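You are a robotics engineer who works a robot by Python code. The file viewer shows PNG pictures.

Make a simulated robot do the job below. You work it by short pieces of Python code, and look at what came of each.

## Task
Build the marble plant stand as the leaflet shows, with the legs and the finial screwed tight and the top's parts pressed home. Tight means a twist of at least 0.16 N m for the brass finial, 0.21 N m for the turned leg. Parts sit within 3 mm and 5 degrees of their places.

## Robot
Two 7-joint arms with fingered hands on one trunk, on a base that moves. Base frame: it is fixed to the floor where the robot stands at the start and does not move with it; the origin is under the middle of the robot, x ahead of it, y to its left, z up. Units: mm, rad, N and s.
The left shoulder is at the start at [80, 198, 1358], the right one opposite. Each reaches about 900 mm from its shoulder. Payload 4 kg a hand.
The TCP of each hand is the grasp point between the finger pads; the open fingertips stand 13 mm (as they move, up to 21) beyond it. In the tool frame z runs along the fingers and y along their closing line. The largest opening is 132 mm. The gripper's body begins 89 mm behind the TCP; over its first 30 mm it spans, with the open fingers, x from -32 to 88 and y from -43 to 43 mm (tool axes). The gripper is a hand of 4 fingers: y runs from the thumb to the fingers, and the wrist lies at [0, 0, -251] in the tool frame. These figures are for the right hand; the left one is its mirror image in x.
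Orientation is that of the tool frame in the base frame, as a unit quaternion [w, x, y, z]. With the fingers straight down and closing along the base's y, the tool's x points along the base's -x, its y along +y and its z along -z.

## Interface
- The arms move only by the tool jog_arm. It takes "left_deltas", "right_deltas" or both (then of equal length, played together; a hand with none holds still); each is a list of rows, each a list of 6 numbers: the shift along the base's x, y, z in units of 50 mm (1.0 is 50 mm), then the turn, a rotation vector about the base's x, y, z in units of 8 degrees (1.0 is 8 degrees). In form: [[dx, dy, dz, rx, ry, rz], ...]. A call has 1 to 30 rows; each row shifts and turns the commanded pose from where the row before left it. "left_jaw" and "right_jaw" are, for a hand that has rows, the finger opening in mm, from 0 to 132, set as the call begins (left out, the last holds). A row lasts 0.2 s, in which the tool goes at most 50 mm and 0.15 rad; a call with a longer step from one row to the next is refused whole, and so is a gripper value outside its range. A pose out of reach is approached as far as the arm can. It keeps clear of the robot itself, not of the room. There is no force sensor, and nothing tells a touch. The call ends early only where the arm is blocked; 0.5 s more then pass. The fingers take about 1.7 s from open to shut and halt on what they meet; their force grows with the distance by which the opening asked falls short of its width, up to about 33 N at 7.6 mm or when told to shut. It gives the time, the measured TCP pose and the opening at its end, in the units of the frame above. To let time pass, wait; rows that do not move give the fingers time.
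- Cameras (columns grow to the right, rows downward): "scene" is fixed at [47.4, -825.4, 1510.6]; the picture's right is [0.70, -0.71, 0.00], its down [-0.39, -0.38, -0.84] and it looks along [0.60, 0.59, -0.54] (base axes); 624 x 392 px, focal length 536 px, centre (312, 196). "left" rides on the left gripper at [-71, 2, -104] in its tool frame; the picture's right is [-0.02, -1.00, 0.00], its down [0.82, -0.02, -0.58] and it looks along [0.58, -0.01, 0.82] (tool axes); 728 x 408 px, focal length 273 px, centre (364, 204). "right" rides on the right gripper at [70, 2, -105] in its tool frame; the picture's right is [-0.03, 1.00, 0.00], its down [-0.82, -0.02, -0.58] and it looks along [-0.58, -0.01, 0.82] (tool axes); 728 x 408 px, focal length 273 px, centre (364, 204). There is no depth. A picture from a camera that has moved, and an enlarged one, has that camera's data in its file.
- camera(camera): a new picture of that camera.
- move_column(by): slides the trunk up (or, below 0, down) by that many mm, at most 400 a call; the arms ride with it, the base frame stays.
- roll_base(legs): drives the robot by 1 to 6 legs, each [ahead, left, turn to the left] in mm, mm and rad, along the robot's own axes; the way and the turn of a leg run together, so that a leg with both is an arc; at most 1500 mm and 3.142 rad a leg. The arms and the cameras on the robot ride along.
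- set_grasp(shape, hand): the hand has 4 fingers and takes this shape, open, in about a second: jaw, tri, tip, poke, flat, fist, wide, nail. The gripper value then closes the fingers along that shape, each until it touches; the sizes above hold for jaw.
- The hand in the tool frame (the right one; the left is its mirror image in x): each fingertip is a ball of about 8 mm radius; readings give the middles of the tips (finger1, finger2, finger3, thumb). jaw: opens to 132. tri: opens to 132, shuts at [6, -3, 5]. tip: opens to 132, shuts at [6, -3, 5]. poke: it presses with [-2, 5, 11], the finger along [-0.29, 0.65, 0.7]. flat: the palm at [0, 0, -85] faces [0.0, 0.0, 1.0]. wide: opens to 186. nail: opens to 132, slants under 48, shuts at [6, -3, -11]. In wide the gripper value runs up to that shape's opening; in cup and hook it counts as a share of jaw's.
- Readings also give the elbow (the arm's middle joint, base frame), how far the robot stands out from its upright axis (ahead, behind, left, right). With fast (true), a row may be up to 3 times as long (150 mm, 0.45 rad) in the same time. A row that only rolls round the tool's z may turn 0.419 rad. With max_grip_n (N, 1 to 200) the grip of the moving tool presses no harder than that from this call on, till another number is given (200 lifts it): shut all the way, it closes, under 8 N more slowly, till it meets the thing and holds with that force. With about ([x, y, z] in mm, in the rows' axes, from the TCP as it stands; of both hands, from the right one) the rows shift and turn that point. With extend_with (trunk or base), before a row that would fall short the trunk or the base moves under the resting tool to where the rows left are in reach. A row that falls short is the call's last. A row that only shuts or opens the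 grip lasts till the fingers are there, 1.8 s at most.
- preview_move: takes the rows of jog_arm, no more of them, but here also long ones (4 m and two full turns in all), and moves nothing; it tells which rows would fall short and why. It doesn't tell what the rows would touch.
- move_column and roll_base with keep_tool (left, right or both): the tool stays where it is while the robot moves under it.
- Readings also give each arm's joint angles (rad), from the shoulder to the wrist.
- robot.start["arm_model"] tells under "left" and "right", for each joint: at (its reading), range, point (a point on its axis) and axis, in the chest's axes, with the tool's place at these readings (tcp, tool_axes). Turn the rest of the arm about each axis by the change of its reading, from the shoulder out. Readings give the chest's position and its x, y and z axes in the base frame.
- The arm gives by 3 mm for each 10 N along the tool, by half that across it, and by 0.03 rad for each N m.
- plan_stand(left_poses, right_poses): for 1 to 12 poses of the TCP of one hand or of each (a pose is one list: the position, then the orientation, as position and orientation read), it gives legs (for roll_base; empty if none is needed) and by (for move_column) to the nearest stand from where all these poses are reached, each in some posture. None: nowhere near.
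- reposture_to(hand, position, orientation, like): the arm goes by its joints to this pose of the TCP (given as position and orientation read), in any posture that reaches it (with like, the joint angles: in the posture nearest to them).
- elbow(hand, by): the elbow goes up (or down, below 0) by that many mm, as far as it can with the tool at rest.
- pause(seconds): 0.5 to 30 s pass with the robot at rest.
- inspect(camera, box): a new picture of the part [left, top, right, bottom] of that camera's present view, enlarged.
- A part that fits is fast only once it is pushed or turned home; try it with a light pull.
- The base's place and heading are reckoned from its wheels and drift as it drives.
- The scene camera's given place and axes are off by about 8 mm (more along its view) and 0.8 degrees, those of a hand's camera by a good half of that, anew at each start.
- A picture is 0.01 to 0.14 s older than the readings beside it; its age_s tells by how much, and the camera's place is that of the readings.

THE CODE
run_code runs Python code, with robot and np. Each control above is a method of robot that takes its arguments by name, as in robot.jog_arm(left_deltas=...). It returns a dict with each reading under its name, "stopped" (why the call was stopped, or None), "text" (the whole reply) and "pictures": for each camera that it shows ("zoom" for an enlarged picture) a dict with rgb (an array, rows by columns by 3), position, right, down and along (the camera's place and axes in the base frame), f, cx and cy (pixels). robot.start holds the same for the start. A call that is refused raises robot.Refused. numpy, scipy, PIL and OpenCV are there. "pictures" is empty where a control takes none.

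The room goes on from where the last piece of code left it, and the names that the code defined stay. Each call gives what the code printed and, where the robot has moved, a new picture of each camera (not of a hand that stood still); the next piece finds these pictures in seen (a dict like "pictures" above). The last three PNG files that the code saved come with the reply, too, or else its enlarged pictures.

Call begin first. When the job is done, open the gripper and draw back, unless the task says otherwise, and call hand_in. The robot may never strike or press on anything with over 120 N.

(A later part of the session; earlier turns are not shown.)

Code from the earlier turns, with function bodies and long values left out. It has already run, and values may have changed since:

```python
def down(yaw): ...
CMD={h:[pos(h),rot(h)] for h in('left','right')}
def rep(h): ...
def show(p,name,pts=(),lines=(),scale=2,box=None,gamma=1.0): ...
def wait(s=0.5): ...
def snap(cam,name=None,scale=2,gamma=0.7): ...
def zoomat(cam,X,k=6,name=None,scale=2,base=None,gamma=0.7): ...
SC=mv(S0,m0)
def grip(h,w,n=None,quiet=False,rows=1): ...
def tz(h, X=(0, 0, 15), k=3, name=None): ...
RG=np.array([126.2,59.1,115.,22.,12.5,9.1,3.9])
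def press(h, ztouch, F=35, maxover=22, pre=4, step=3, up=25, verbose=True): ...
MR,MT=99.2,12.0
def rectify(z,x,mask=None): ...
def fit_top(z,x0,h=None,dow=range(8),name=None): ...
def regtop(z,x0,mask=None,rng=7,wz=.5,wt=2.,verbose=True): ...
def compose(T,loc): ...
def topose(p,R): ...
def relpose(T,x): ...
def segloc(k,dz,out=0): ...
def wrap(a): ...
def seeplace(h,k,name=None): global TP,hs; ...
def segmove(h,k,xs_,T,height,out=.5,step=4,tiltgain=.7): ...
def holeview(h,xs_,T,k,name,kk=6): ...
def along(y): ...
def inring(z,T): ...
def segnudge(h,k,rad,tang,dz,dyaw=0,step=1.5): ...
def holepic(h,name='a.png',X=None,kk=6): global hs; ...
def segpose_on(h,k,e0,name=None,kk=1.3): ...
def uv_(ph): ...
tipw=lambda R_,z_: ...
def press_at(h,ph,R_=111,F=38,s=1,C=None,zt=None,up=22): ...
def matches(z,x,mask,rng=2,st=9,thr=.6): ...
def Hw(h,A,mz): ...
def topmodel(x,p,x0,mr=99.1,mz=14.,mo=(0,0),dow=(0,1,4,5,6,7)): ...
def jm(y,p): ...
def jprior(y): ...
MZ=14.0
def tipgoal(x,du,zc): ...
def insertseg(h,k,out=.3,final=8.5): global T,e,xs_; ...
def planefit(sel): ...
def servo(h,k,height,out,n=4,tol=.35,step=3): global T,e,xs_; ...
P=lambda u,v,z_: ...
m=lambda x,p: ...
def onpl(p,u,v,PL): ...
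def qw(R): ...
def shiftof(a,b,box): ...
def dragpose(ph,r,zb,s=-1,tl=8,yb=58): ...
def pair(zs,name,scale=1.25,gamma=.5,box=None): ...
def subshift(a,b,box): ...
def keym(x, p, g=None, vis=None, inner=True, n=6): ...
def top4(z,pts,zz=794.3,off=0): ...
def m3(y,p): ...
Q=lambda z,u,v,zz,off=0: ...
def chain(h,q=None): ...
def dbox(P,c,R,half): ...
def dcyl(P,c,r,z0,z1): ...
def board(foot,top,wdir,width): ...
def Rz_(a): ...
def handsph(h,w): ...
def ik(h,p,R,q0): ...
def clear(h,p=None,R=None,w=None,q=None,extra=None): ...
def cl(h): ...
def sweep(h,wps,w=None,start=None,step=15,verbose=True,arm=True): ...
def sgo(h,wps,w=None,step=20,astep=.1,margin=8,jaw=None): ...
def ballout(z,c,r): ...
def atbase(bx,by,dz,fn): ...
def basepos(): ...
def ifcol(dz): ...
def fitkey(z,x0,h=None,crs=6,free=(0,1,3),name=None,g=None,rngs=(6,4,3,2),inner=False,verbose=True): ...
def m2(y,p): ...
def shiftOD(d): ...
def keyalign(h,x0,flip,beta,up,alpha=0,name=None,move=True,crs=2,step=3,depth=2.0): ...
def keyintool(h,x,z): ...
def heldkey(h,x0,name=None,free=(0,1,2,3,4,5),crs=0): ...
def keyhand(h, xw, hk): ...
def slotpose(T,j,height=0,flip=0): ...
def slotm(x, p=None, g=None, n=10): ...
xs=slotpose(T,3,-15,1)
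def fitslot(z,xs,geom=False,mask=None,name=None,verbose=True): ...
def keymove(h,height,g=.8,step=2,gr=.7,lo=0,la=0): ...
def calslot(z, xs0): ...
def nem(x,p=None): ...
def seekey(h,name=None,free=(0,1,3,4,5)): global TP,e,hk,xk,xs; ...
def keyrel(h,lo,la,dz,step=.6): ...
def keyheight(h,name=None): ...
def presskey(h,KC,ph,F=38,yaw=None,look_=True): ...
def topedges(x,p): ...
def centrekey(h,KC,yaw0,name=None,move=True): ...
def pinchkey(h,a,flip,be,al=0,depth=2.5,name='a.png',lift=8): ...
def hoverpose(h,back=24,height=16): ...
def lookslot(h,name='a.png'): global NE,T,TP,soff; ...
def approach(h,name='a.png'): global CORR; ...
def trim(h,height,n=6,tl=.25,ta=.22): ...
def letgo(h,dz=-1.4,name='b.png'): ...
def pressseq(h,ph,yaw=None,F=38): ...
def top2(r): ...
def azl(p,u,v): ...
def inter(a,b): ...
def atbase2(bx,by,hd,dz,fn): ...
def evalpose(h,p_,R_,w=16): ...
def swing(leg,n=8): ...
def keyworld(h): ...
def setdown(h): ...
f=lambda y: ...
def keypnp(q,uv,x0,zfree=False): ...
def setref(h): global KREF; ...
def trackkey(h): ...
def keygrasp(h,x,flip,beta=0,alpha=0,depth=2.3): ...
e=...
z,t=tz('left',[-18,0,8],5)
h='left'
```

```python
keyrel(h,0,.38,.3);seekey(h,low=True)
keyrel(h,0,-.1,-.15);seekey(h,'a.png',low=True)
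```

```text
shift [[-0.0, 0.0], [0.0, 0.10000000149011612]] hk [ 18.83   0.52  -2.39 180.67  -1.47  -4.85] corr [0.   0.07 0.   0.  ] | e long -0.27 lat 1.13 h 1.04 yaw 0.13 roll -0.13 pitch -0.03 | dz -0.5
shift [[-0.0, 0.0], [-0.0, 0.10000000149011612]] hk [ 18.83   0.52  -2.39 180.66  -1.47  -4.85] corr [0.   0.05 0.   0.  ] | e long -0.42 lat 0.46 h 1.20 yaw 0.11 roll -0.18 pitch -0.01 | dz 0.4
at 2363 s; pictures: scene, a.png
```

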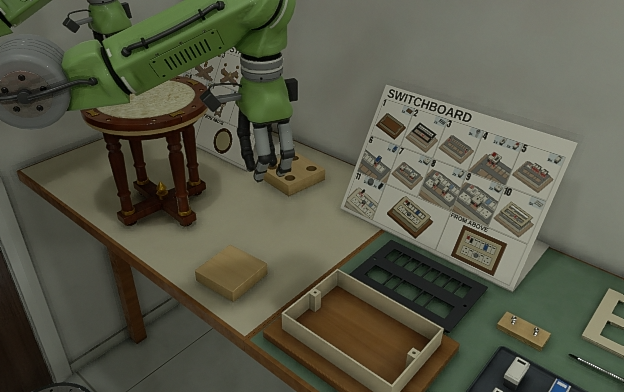

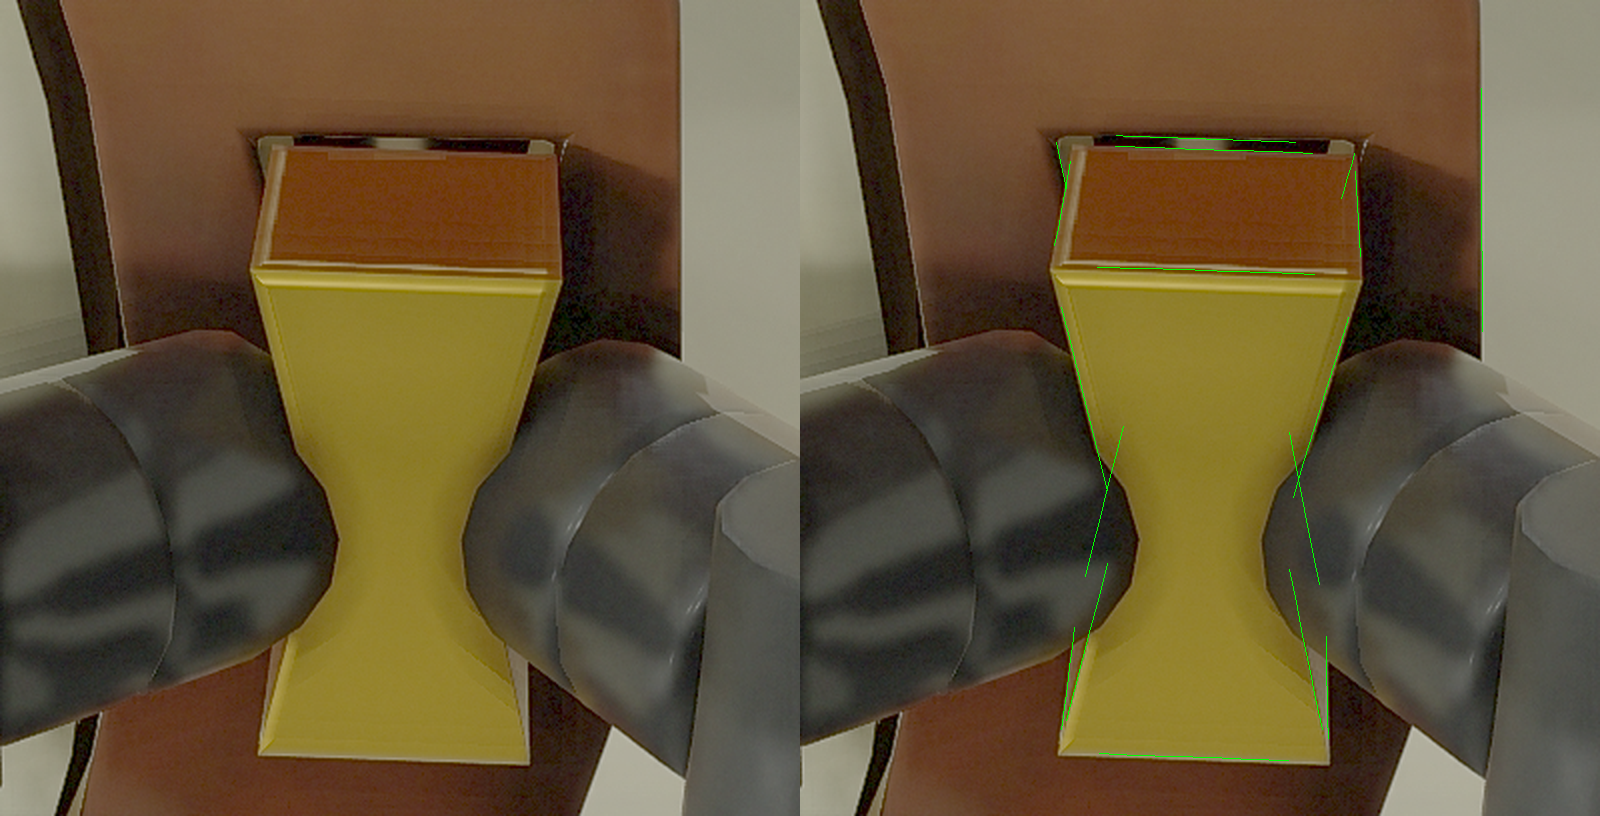

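```python
keyrel(h,0.1,-.2,-.1);seekey(h,low=True)
if abs(e[1])>.2 or abs(e[0])>.3:
    keyrel(h,0 if abs(e[0])<.3 else -np.sign(e[0])*.1,0 if abs(e[1])<.2 else -np.sign(e[1])*.12,0)
seekey(h,'a.png',low=True)
```

```text
shift [[-0.0, -0.0], [-0.0, 0.10000000149011612]] hk [ 18.83   0.52  -2.39 180.66  -1.47  -4.85] corr [0.   0.05 0.   0.  ] | e long 0.24 lat 0.52 h 1.14 yaw 0.13 roll -0.16 pitch -0.03 | dz -0.4
shift [[-0.0, -0.0], [-0.0, 0.10000000149011612]] hk [ 18.83   0.52  -2.39 180.66  -1.47  -4.85] corr [ 0.   -0.03  0.    0.  ] | e long 0.31 lat 0.50 h 0.90 yaw 0.11 roll -0.21 pitch 0.01 | dz -0.4
at 2366 s; pictures: scene, a.png
```

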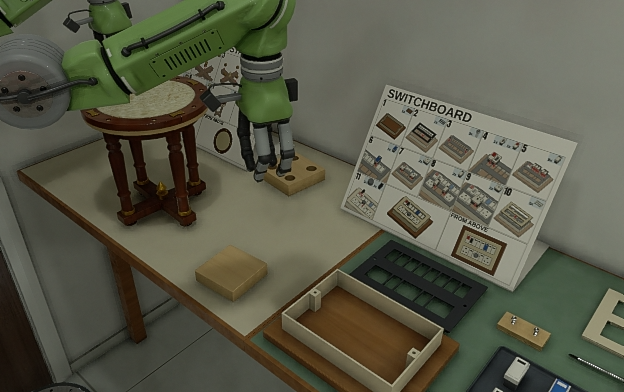

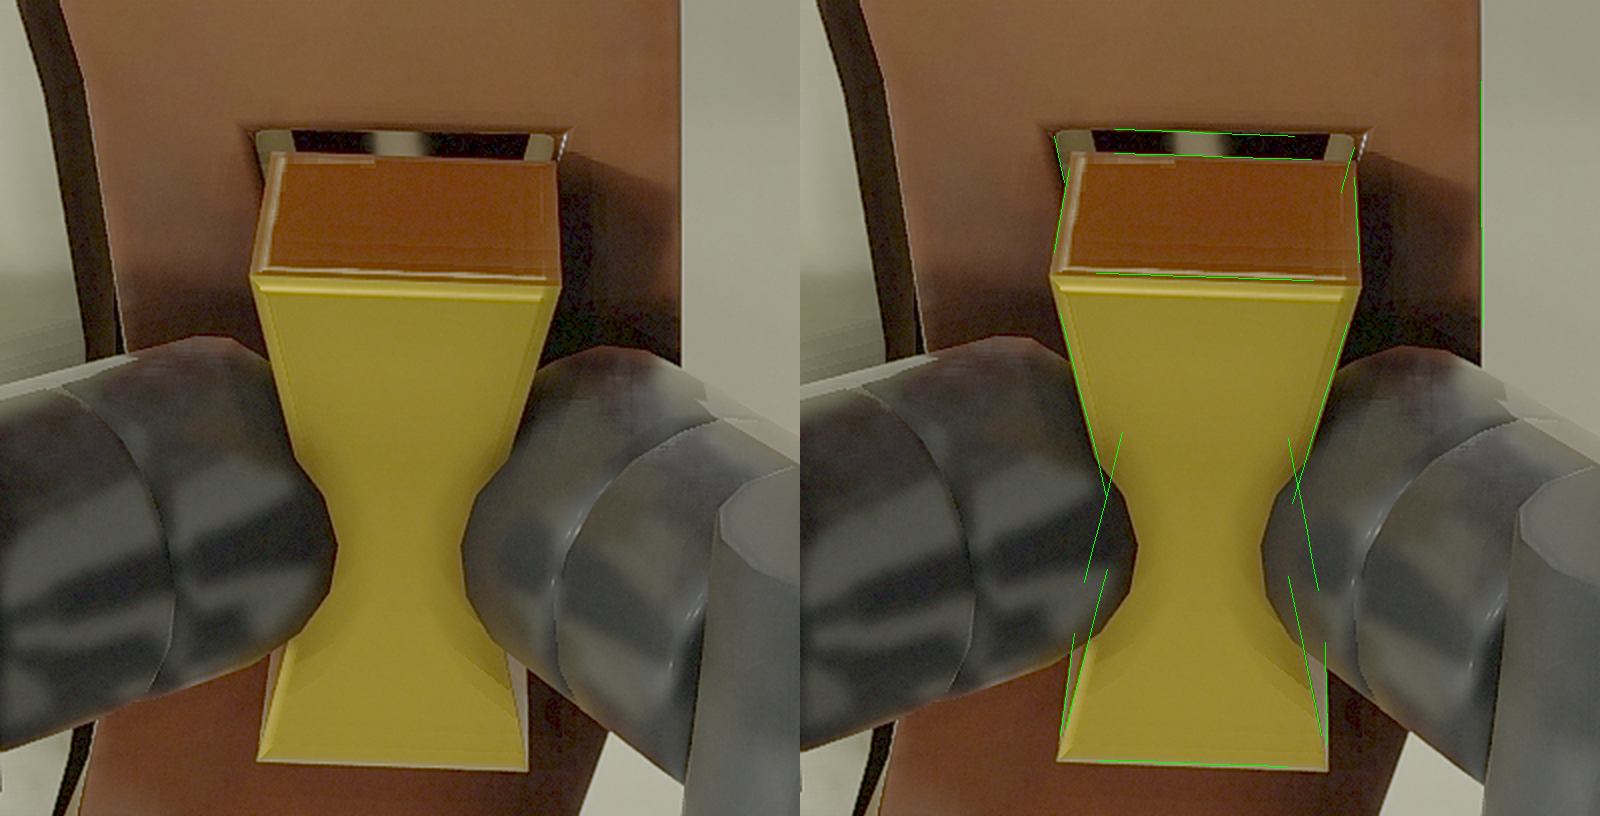

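```python
keyrel(h,-.1,0,-1.0);seekey(h,low=True)
keyrel(h,0,-.25,-.5);seekey(h,'a.png',low=True)
```

```text
shift [[-0.0, -0.0], [-0.10000000149011612, 0.10000000149011612]] hk [ 18.83   0.52  -2.39 180.64  -1.47  -4.85] corr [0.   0.04 0.   0.  ] | e long 0.31 lat -0.20 h -0.20 yaw 0.10 roll -0.19 pitch 0.02 | dz 0.0
shift [[-0.0, -0.0], [-0.10000000149011612, 0.10000000149011612]] hk [ 18.83   0.52  -2.39 180.64  -1.47  -4.85] corr [0.   0.09 0.   0.  ] | e long 0.29 lat -0.19 h 0.01 yaw 0.09 roll -0.14 pitch 0.00 | dz 0.5
at 2368 s; pictures: scene, a.png
```

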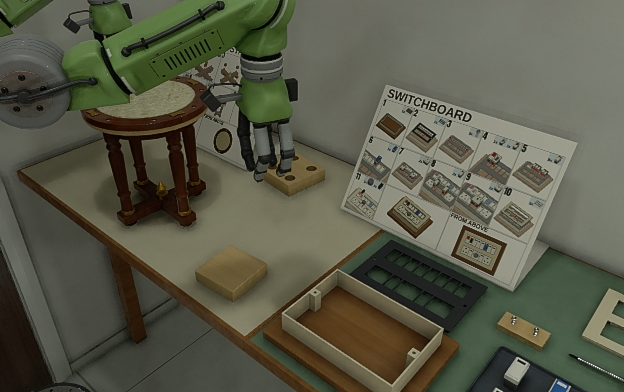

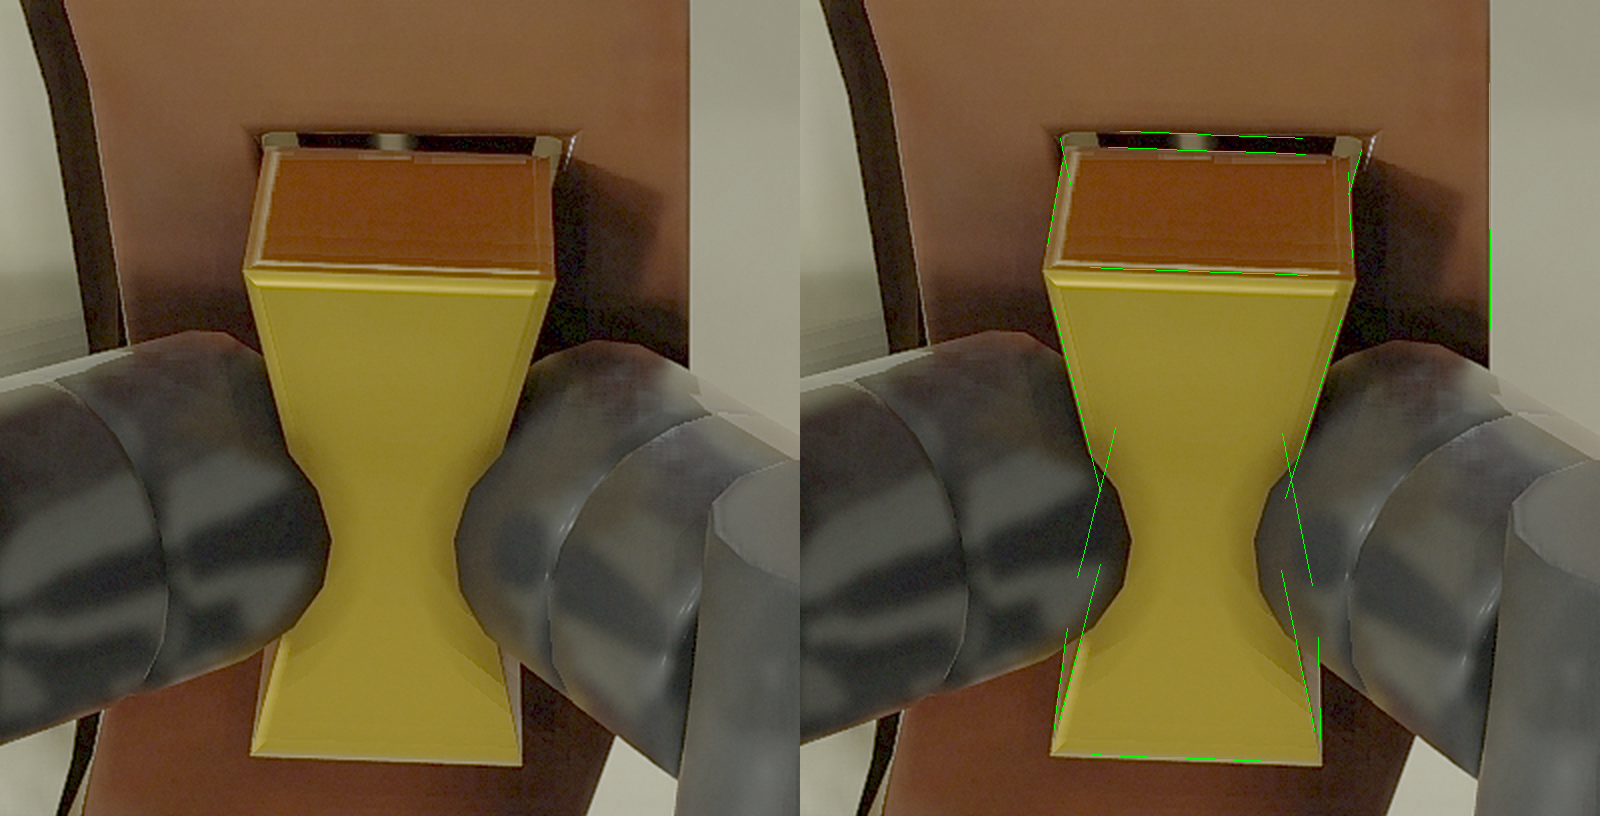

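```python
keyrel(h,-.15,.15,-1.0);seekey(h,low=True)
keyrel(h,0,0,-1.0);seekey(h,'a.png',low=True)
```

```text
shift [[-1.2999999523162842, -0.6000000238418579], [-0.10000000149011612, 1.399999976158142]] hk [ 18.8    0.57  -2.39 180.9   -1.47  -4.85] corr [0.   0.08 0.   0.  ] | e long 0.09 lat -0.11 h -1.81 yaw 0.36 roll -0.13 pitch -0.01 | dz -0.3
shift [[-0.30000001192092896, -0.20000000298023224], [0.30000001192092896, 0.5]] hk [ 18.82   0.52  -2.39 180.78  -1.47  -4.85] corr [ 0.    0.08  0.   -0.  ] | e long 0.45 lat 0.08 h -2.50 yaw 0.26 roll -0.11 pitch 0.01 | dz 0.8
at 2370 s; pictures: scene, a.png
```

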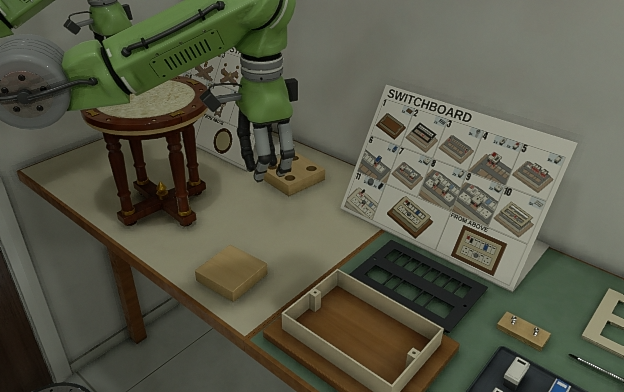

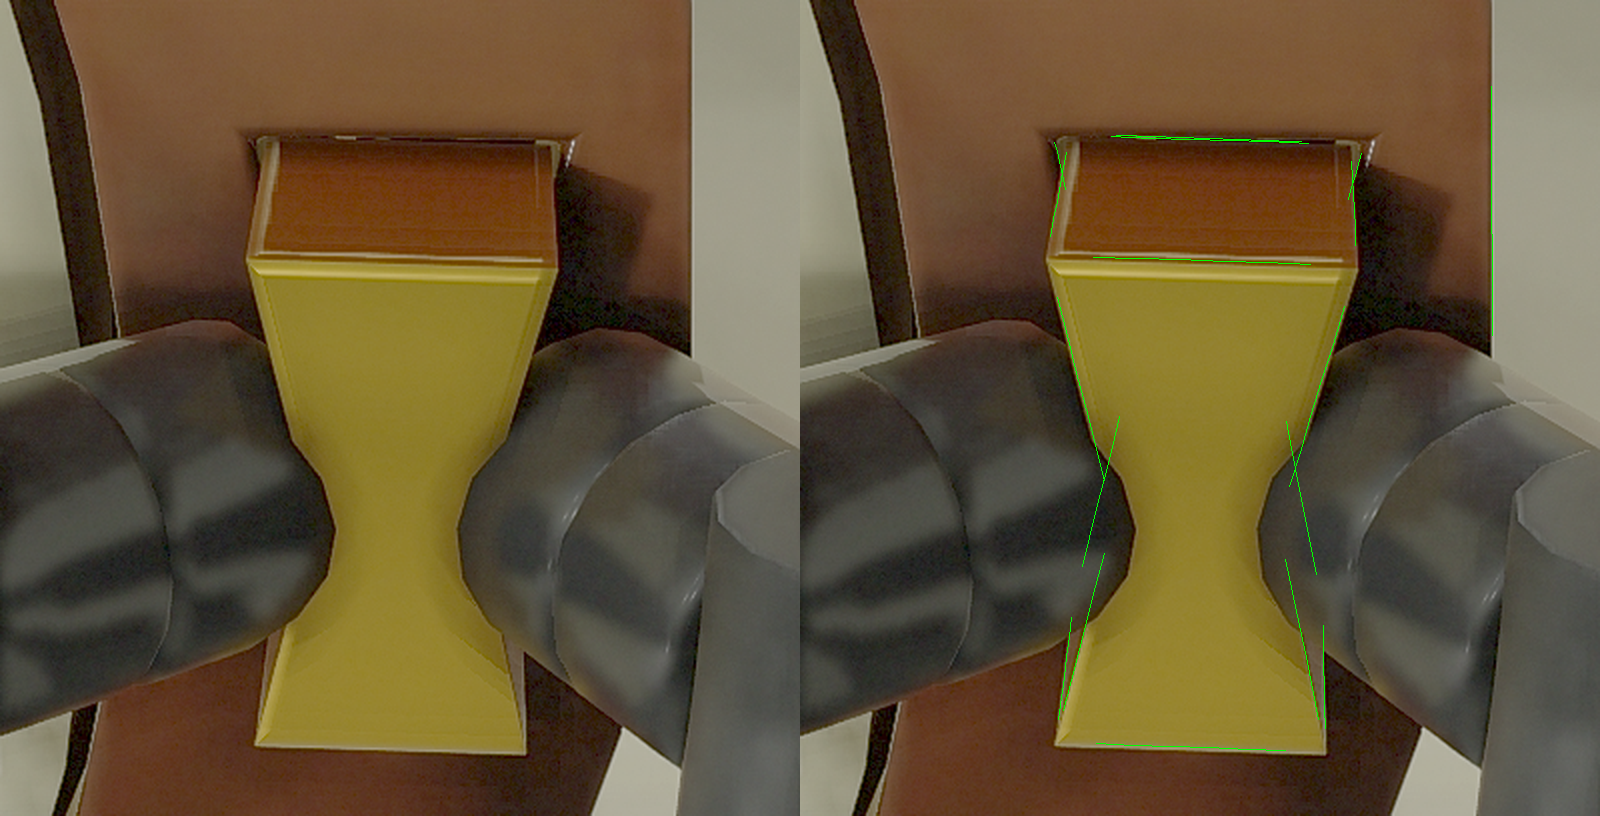

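```python
letgo(h,dz=-1.0);rep('left')
```

```text
shift [[0.800000011920929, 0.10000000149011612], [1.100000023841858, 0.6000000238418579]] hk [ 18.81   0.43  -2.39 180.76  -1.47  -4.85] corr [0.   0.06 0.   0.  ] | e long 0.46 lat -0.10 h -2.78 yaw 0.19 roll -0.06 pitch 0.01 | dz 1.7
left pos [ 573.02  261.01 1085.4 ] err [-0.44 -0.15  1.03] rerr [-0.24 -0.02 -0.15] w 18.6 q [-0.17 -0.3   1.37  0.99  2.1   2.59  0.64]
at 2376 s; pictures: scene, left, b.png
```

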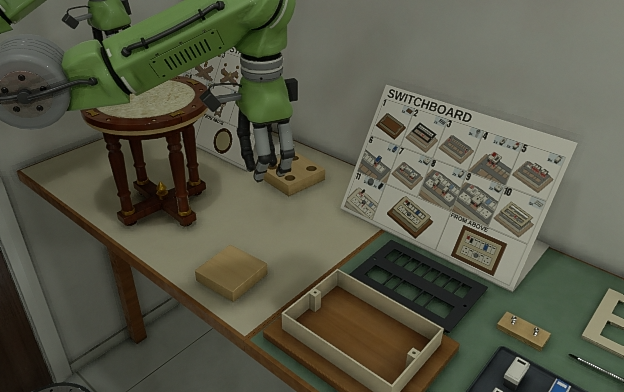

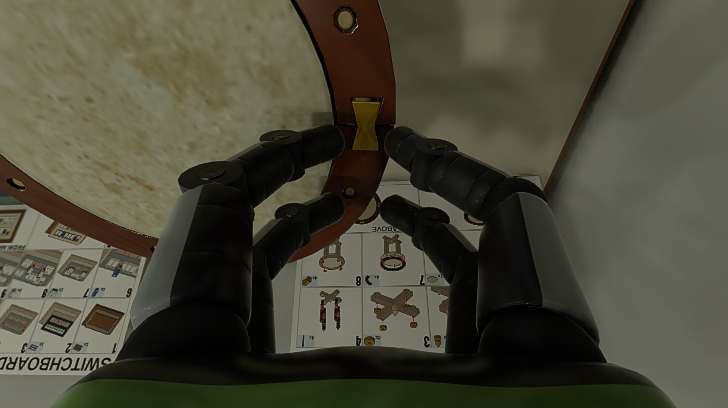

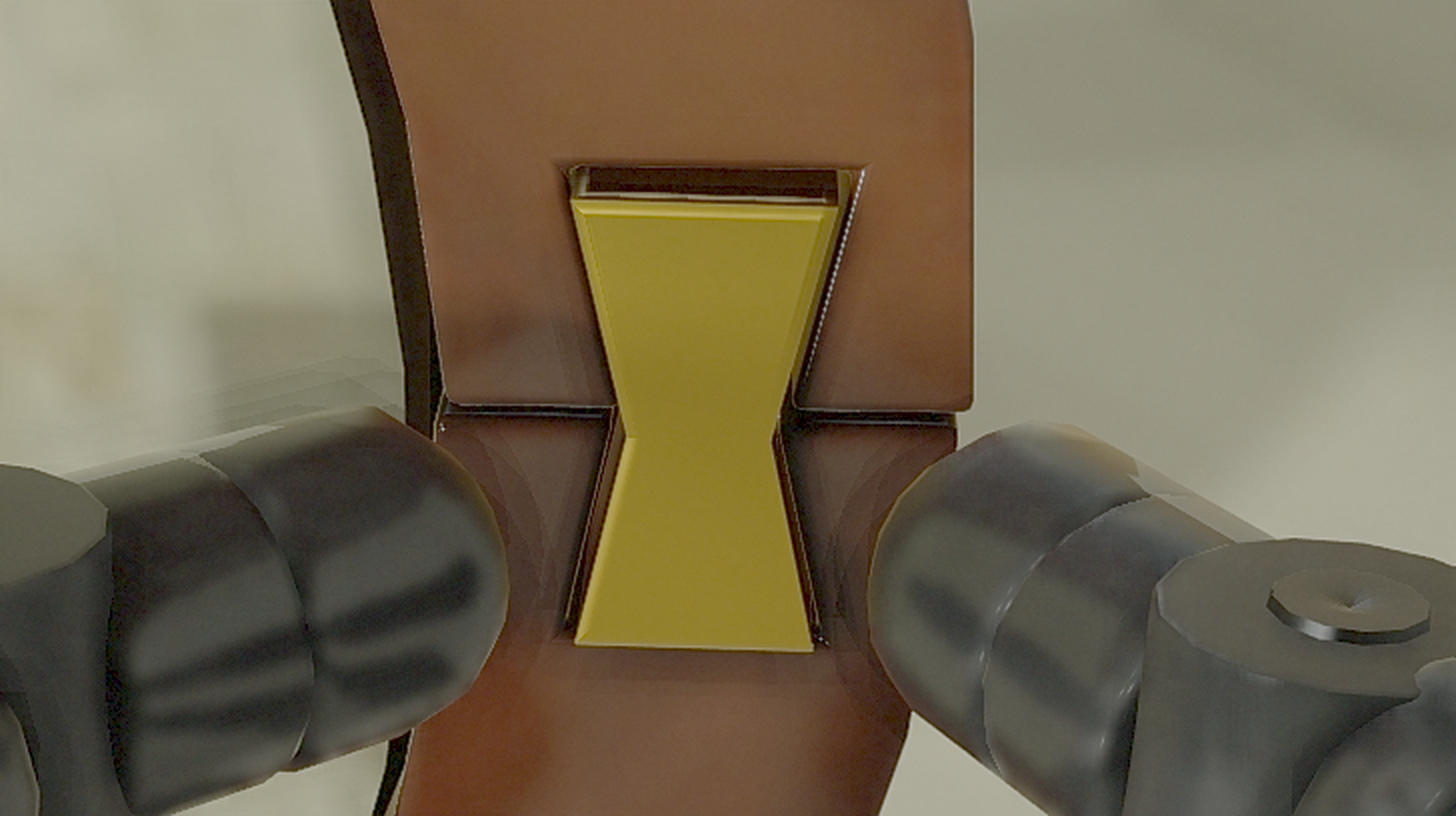

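```python
print(xs)
pressseq('left',89.2);rep('left')
```

```text
[ 555.25  262.41 1057.59   -2.17    0.01   -0.21]
sweep [(9.5, 'top', 'finger', [555.0, 280.0, 1082.0]), (57.5, 'legs', 'finger', [555.0, 280.0, 1082.0]), (110.1, 'lwall', 'j3', [555.0, 280.0, 1092.0])] ikerr 0.0
every row is in reach
left pos [ 554.56  282.91 1082.2 ] err [-0.93  2.5   0.2 ] rerr [-0.16 -0.   -0.22] w 18.6 q [-0.14 -0.37  1.62  0.74  2.06  2.63 -0.97]
left clear [(9.8, 'top', 'finger'), (57.8, 'legs', 'finger'), (111.1, 'lwall', 'j3'), (256.8, 'cross', 'finger')]
key vs pair [ 0.74 -0.82  0.  ]
key vs pair [ 0.13 -0.86  0.  ]
left press [(np.float64(3.0), np.float64(1071.6), 14), (np.float64(6.0), np.float64(1071.4), 23), (np.float64(9.0), np.float64(1071.5), 34), (np.float64(10.5), np.float64(1071.4), 38)] [ 555.79  281.13 1071.4 ] [[-18.0, 6.0, 4.0], [18.0, 4.0, 4.0], [18.0, -5.0, 4.0], [-19.0, -3.0, 4.0]]
key vs pair [-0.17 -1.04  0.  ]
left pos [ 554.6   280.71 1084.2 ] err [-1.87 -0.03  1.3 ] rerr [-0.16 -0.   -0.22] w 18.5 q [-0.14 -0.36  1.61  0.76  2.02  2.67 -1.  ]
at 2395 s; pictures: scene, left, a.png
```

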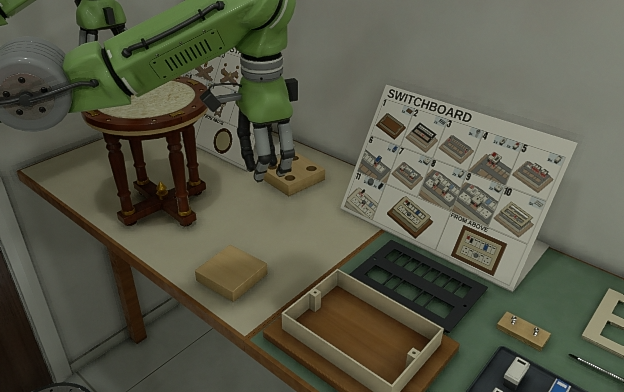

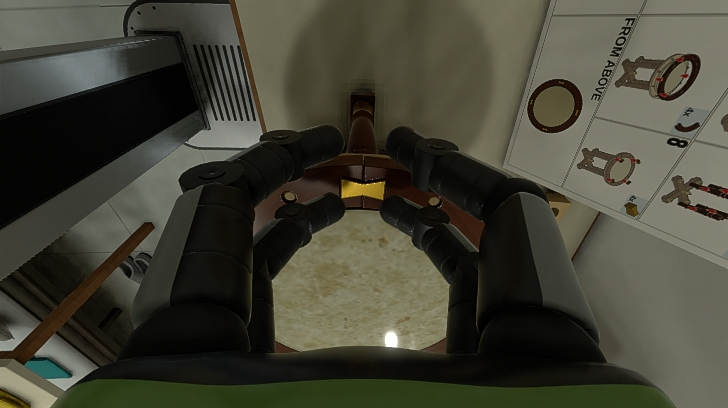

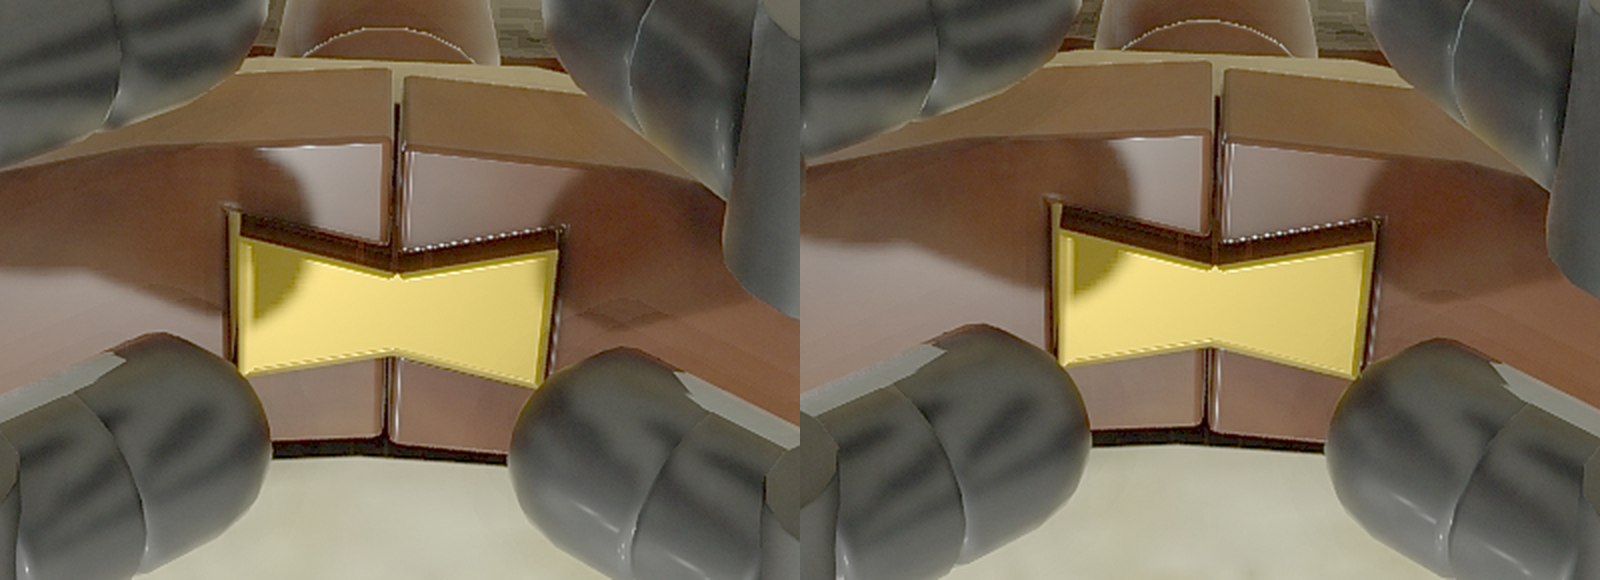

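```python
R=CMD['left'][1]
sgo('left',[(np.r_[CMD['left'][0][:2],1105],R),([600,300,1130],R)],step=10,margin=6,jaw=18)
grip('left',110,quiet=True);wait(1.5);cl('left')
p=snap('left');show(p,'a.png',gamma=.6)
z=zoomat('left',[830,270,900],2.2);show(z,'b.png',gamma=.7)
```

```text
sweep [(21.4, 'top', 'finger', [556.0, 281.0, 1094.0]), (69.4, 'legs', 'finger', [556.0, 281.0, 1094.0]), (111.6, 'lwall', 'j3', [556.0, 281.0, 1094.0])] ikerr 0.1
every row is in reach
left pos [ 599.88  300.45 1129.8 ] err [-0.12  0.45 -0.2 ] rerr [-0.24  0.08 -0.22] w 18.5 q [-0.08 -0.08  1.62  0.49  1.96  2.74 -1.12]
left clear [(58.2, 'top', 'finger'), (106.7, 'legs', 'finger'), (119.7, 'lwall', 'j3'), (291.1, 'leaf1', 'finger')]
left clear [(58.1, 'top', 'finger'), (106.0, 'legs', 'finger'), (119.7, 'lwall', 'j3'), (262.7, 'leaf1', 'finger')]
at 2400 s; pictures: scene, left, a.png, b.png
```

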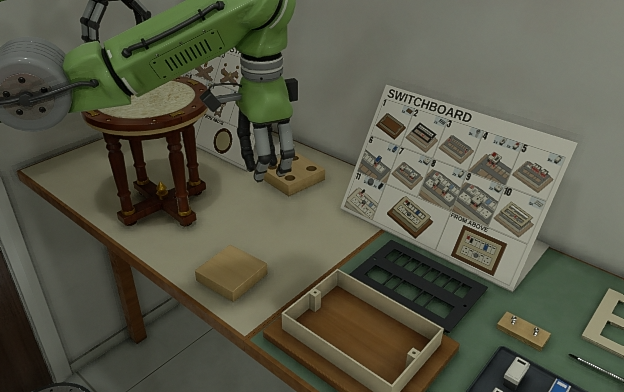

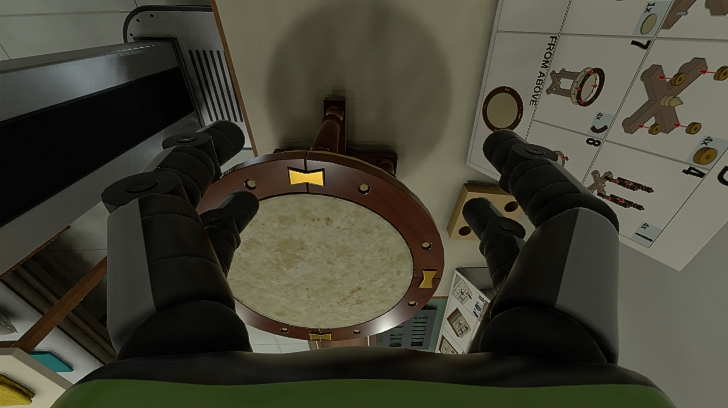

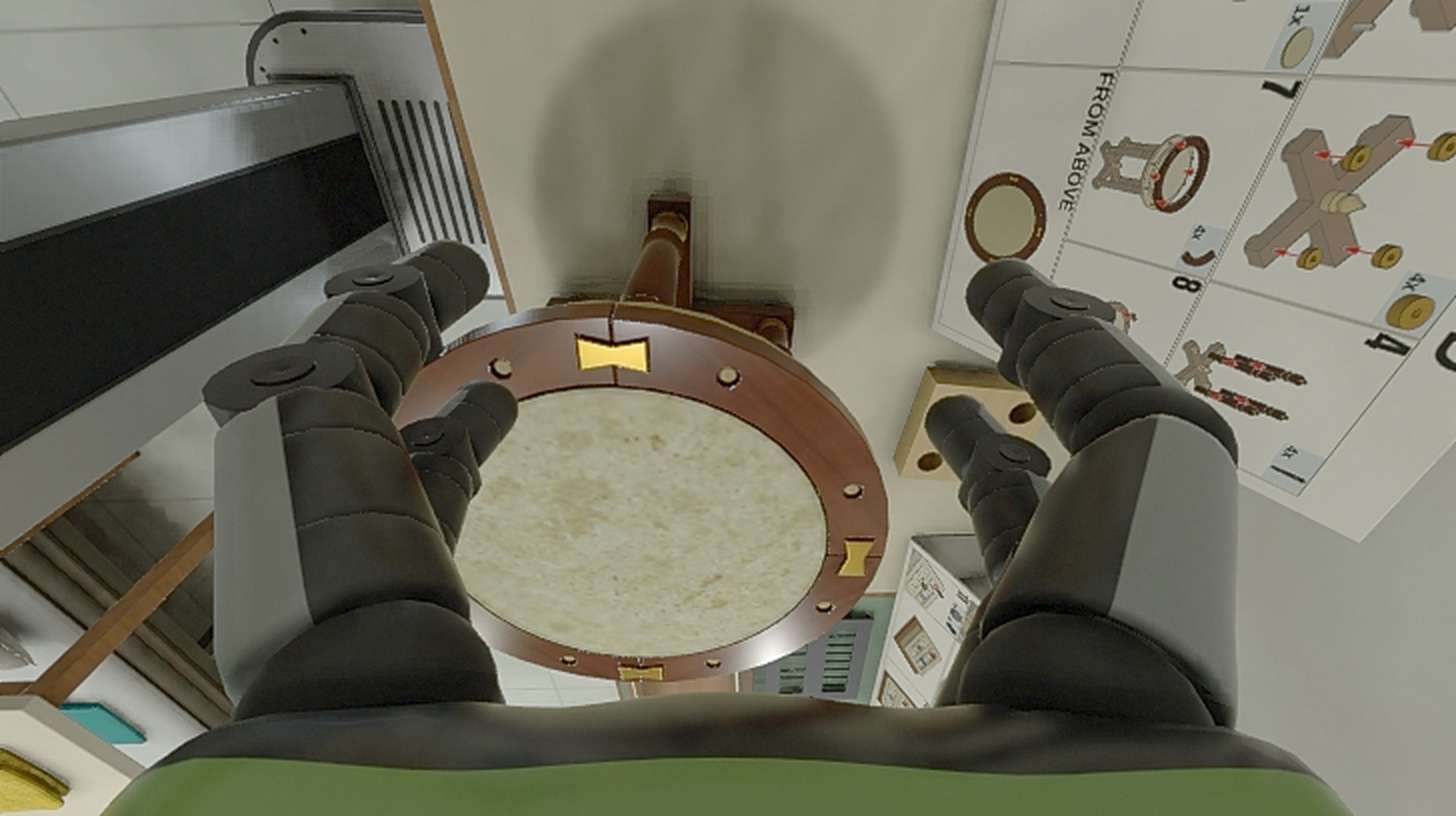

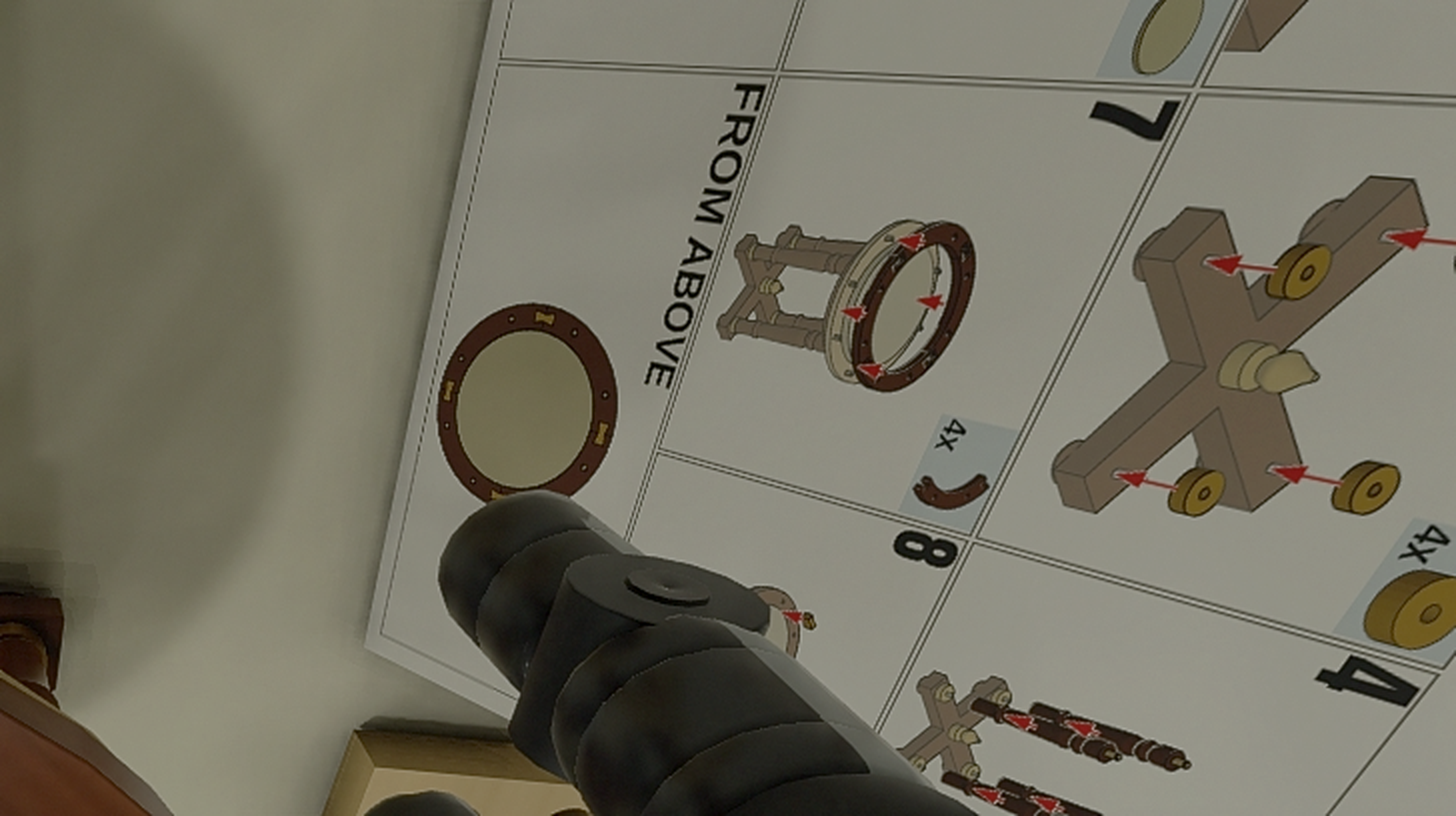

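```python
import linecache,re
ks=[k_ for k_ in linecache.cache if re.match(r'code\d+$',k_)]
print(len(ks))
ks.sort(key=lambda s:int(s[4:]))
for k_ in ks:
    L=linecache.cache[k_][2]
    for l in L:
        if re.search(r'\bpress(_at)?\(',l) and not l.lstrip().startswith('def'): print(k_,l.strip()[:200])
```

```text
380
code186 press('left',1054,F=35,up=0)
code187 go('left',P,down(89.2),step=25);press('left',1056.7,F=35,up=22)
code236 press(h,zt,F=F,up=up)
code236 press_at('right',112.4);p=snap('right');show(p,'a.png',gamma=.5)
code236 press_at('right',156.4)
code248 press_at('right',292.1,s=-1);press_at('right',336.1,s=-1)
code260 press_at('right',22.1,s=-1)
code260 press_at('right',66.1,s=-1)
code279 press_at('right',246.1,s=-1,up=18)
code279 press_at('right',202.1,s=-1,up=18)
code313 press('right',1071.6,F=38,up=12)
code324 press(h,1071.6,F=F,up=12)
at 2400 s; pictures: none, as the robot has not moved
```

```python
print(MT,MR,MZ,RG)
h='left';R=down(110)
grip(h,18,quiet=True);wait(1.4)
sgo(h,[([556,170,1110],R),([553,147,1088],R)],step=12,margin=10);wait(.5)
grip(h,0,n=200,quiet=True);wait(1)
zs0=zoomat('scene',[552,146,1050],4,None,base=SC);zl0=snap(h)
press(h,1070.3,F=38,up=18);wait(.6)
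zs1=zoomat('scene',[552,146,1050],4,None,base=SC);zl1=snap(h)
pair([zs0,zs1],'a.png',scale=1.3,gamma=.6);pair([zl0,zl1],'b.png',scale=1.1,gamma=.6)
```

```text
12.0 99.2 14.0 [126.2  59.1 115.   22.   12.5   9.1   3.9]
sweep [(15.5, 'top', 'finger', [553.0, 147.0, 1088.0]), (92.5, 'legs', 'finger', [553.0, 147.0, 1088.0]), (114.0, 'lwall', 'j3', [556.0, 170.0, 1110.0])] ikerr 0.0
every row is in reach
left pos [ 553.2   144.97 1088.5 ] err [ 0.2  -2.03  0.5 ] rerr [-0.12  0.22 -0.27] w 17.7 q [-0.44 -0.12  1.41  0.73  2.    2.7  -0.36]
left clear [(15.9, 'top', 'finger'), (92.8, 'legs', 'finger'), (114.9, 'lwall', 'j3'), (262.9, 'cross', 'finger')]
left press [(np.float64(3.0), np.float64(1070.2), 13), (np.float64(6.0), np.float64(1070.0), 23), (np.float64(9.0), np.float64(1069.9), 32), (np.float64(11.0), np.float64(1069.8), 39)] [ 553.46  146.87 1069.8 ] [[-18.0, 5.0, 4.0], [18.0, 4.0, 4.0], [18.0, -4.0, 4.0], [-18.0, -4.0, 4.0]]
at 2420 s; pictures: scene, left, a.png, b.png
```

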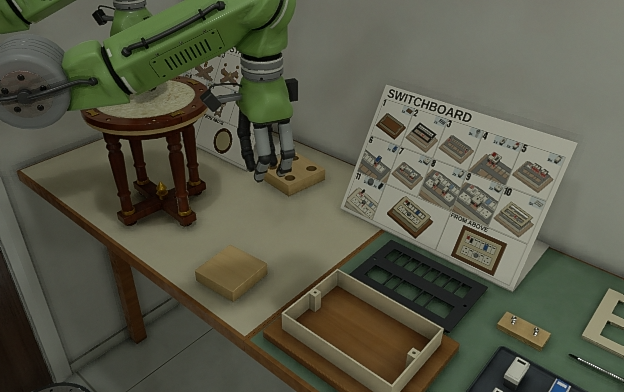

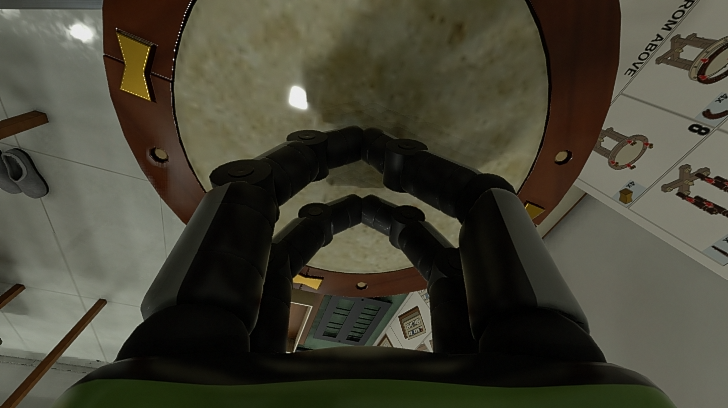

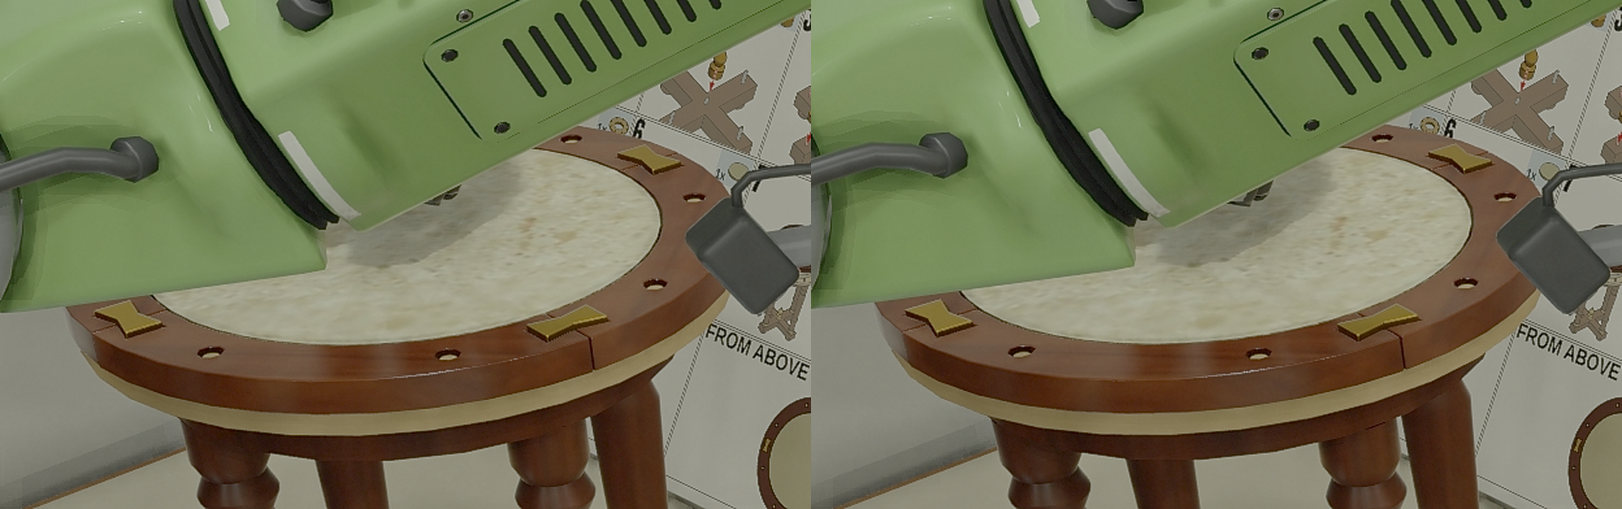

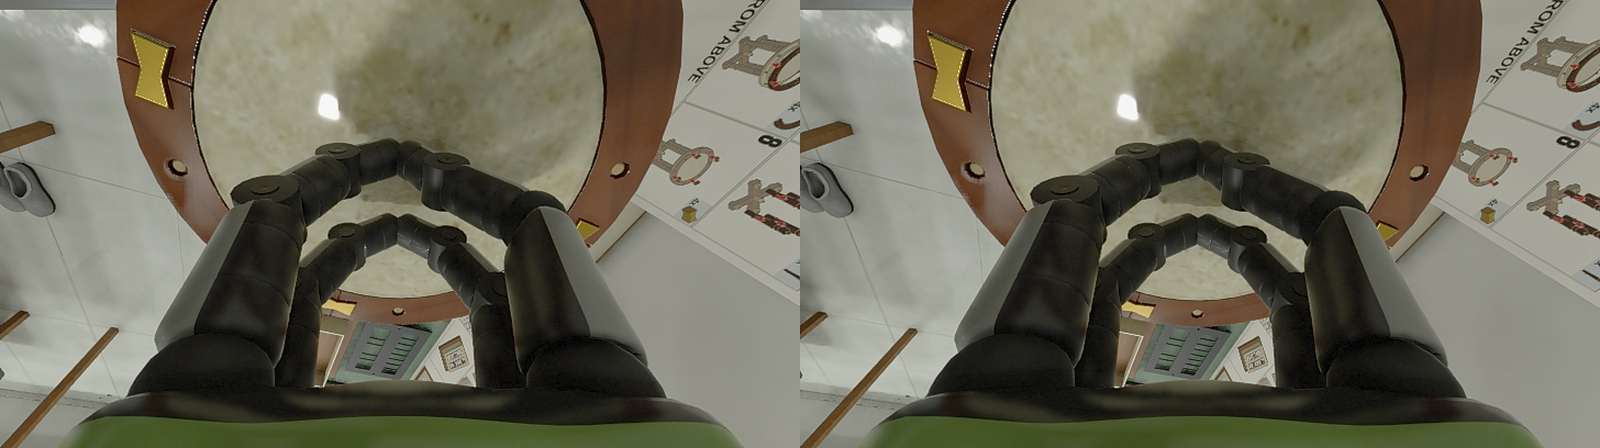

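```python
R=CMD['left'][1]
sgo('left',[([556,160,1118],R),([600,385,1128],down(80))],step=16,margin=10)
grip('left',132,n=200,quiet=True);wait(1.6);cl('left')
sgo('right',[([690,-215,1110],CMD['right'][1])],step=20,margin=30,jaw=132,w=132);wait(1.2)
rep('left');rep('right')
z=zoomat('scene',[552,146,930],2.1,'a.png',base=SC)
z=zoomat('scene',[552,146,830],4.5,None,base=SC);show(z,'b.png',gamma=.55)
z=zoomat('left',[552,146,1000],2,None);show(z,'c.png',gamma=.6)
```

```text
sweep [(25.3, 'top', 'finger', [554.0, 151.0, 1098.0]), (91.1, 'lwall', 'cam', [600.0, 385.0, 1128.0]), (96.4, 'legs', 'finger', [567.0, 216.0, 1120.0])] ikerr 0.0
every row is in reach
left pos [ 599.8   385.86 1126.2 ] err [-0.2   0.86 -1.8 ] rerr [-0.32  0.03 -0.19] w 0.1 q [ 0.11 -0.08  1.66  0.43  2.03  2.66 -1.4 ]
left clear [(89.7, 'lwall', 'cam'), (106.7, 'top', 'finger'), (137.3, 'legs', 'finger'), (287.6, 'leaf1', 'finger')]
left clear [(90.2, 'lwall', 'cam'), (115.4, 'top', 'finger'), (143.9, 'legs', 'finger'), (244.6, 'leaf1', 'finger')]
sweep [(176.1, 'top', 'finger', [605.0, -236.0, 1092.0]), (186.8, 'legs', 'finger', [577.0, -243.0, 1085.0]), (221.3, 'swbox', 'finger', [535.0, -254.0, 1076.0])] ikerr 0.0
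every row is in reach
right pos [ 689.04 -214.88 1111.  ] err [-0.96  0.12  1.  ] rerr [0. 0. 0.] w 132.6 q [0.29 0.53 0.96 0.42 2.18 2.47 0.69]
right clear [(187.3, 'top', 'finger'), (218.5, 'legs', 'finger'), (242.4, 'leaf2', 'finger'), (256.7, 'swbox', 'finger')]
left pos [ 599.71  385.55 1126.6 ] err [-0.29  0.55 -1.4 ] rerr [-0.16  0.01 -0.11] w 131.0 q [ 0.11 -0.09  1.65  0.44  2.03  2.66 -1.4 ]
right pos [ 687.52 -213.7  1112.1 ] err [-2.48  1.3   2.1 ] rerr [0. 0. 0.] w 132.6 q [0.29 0.52 0.97 0.42 2.18 2.47 0.69]
at 2431 s; pictures: scene, right, left, a.png, b.png, c.png
```

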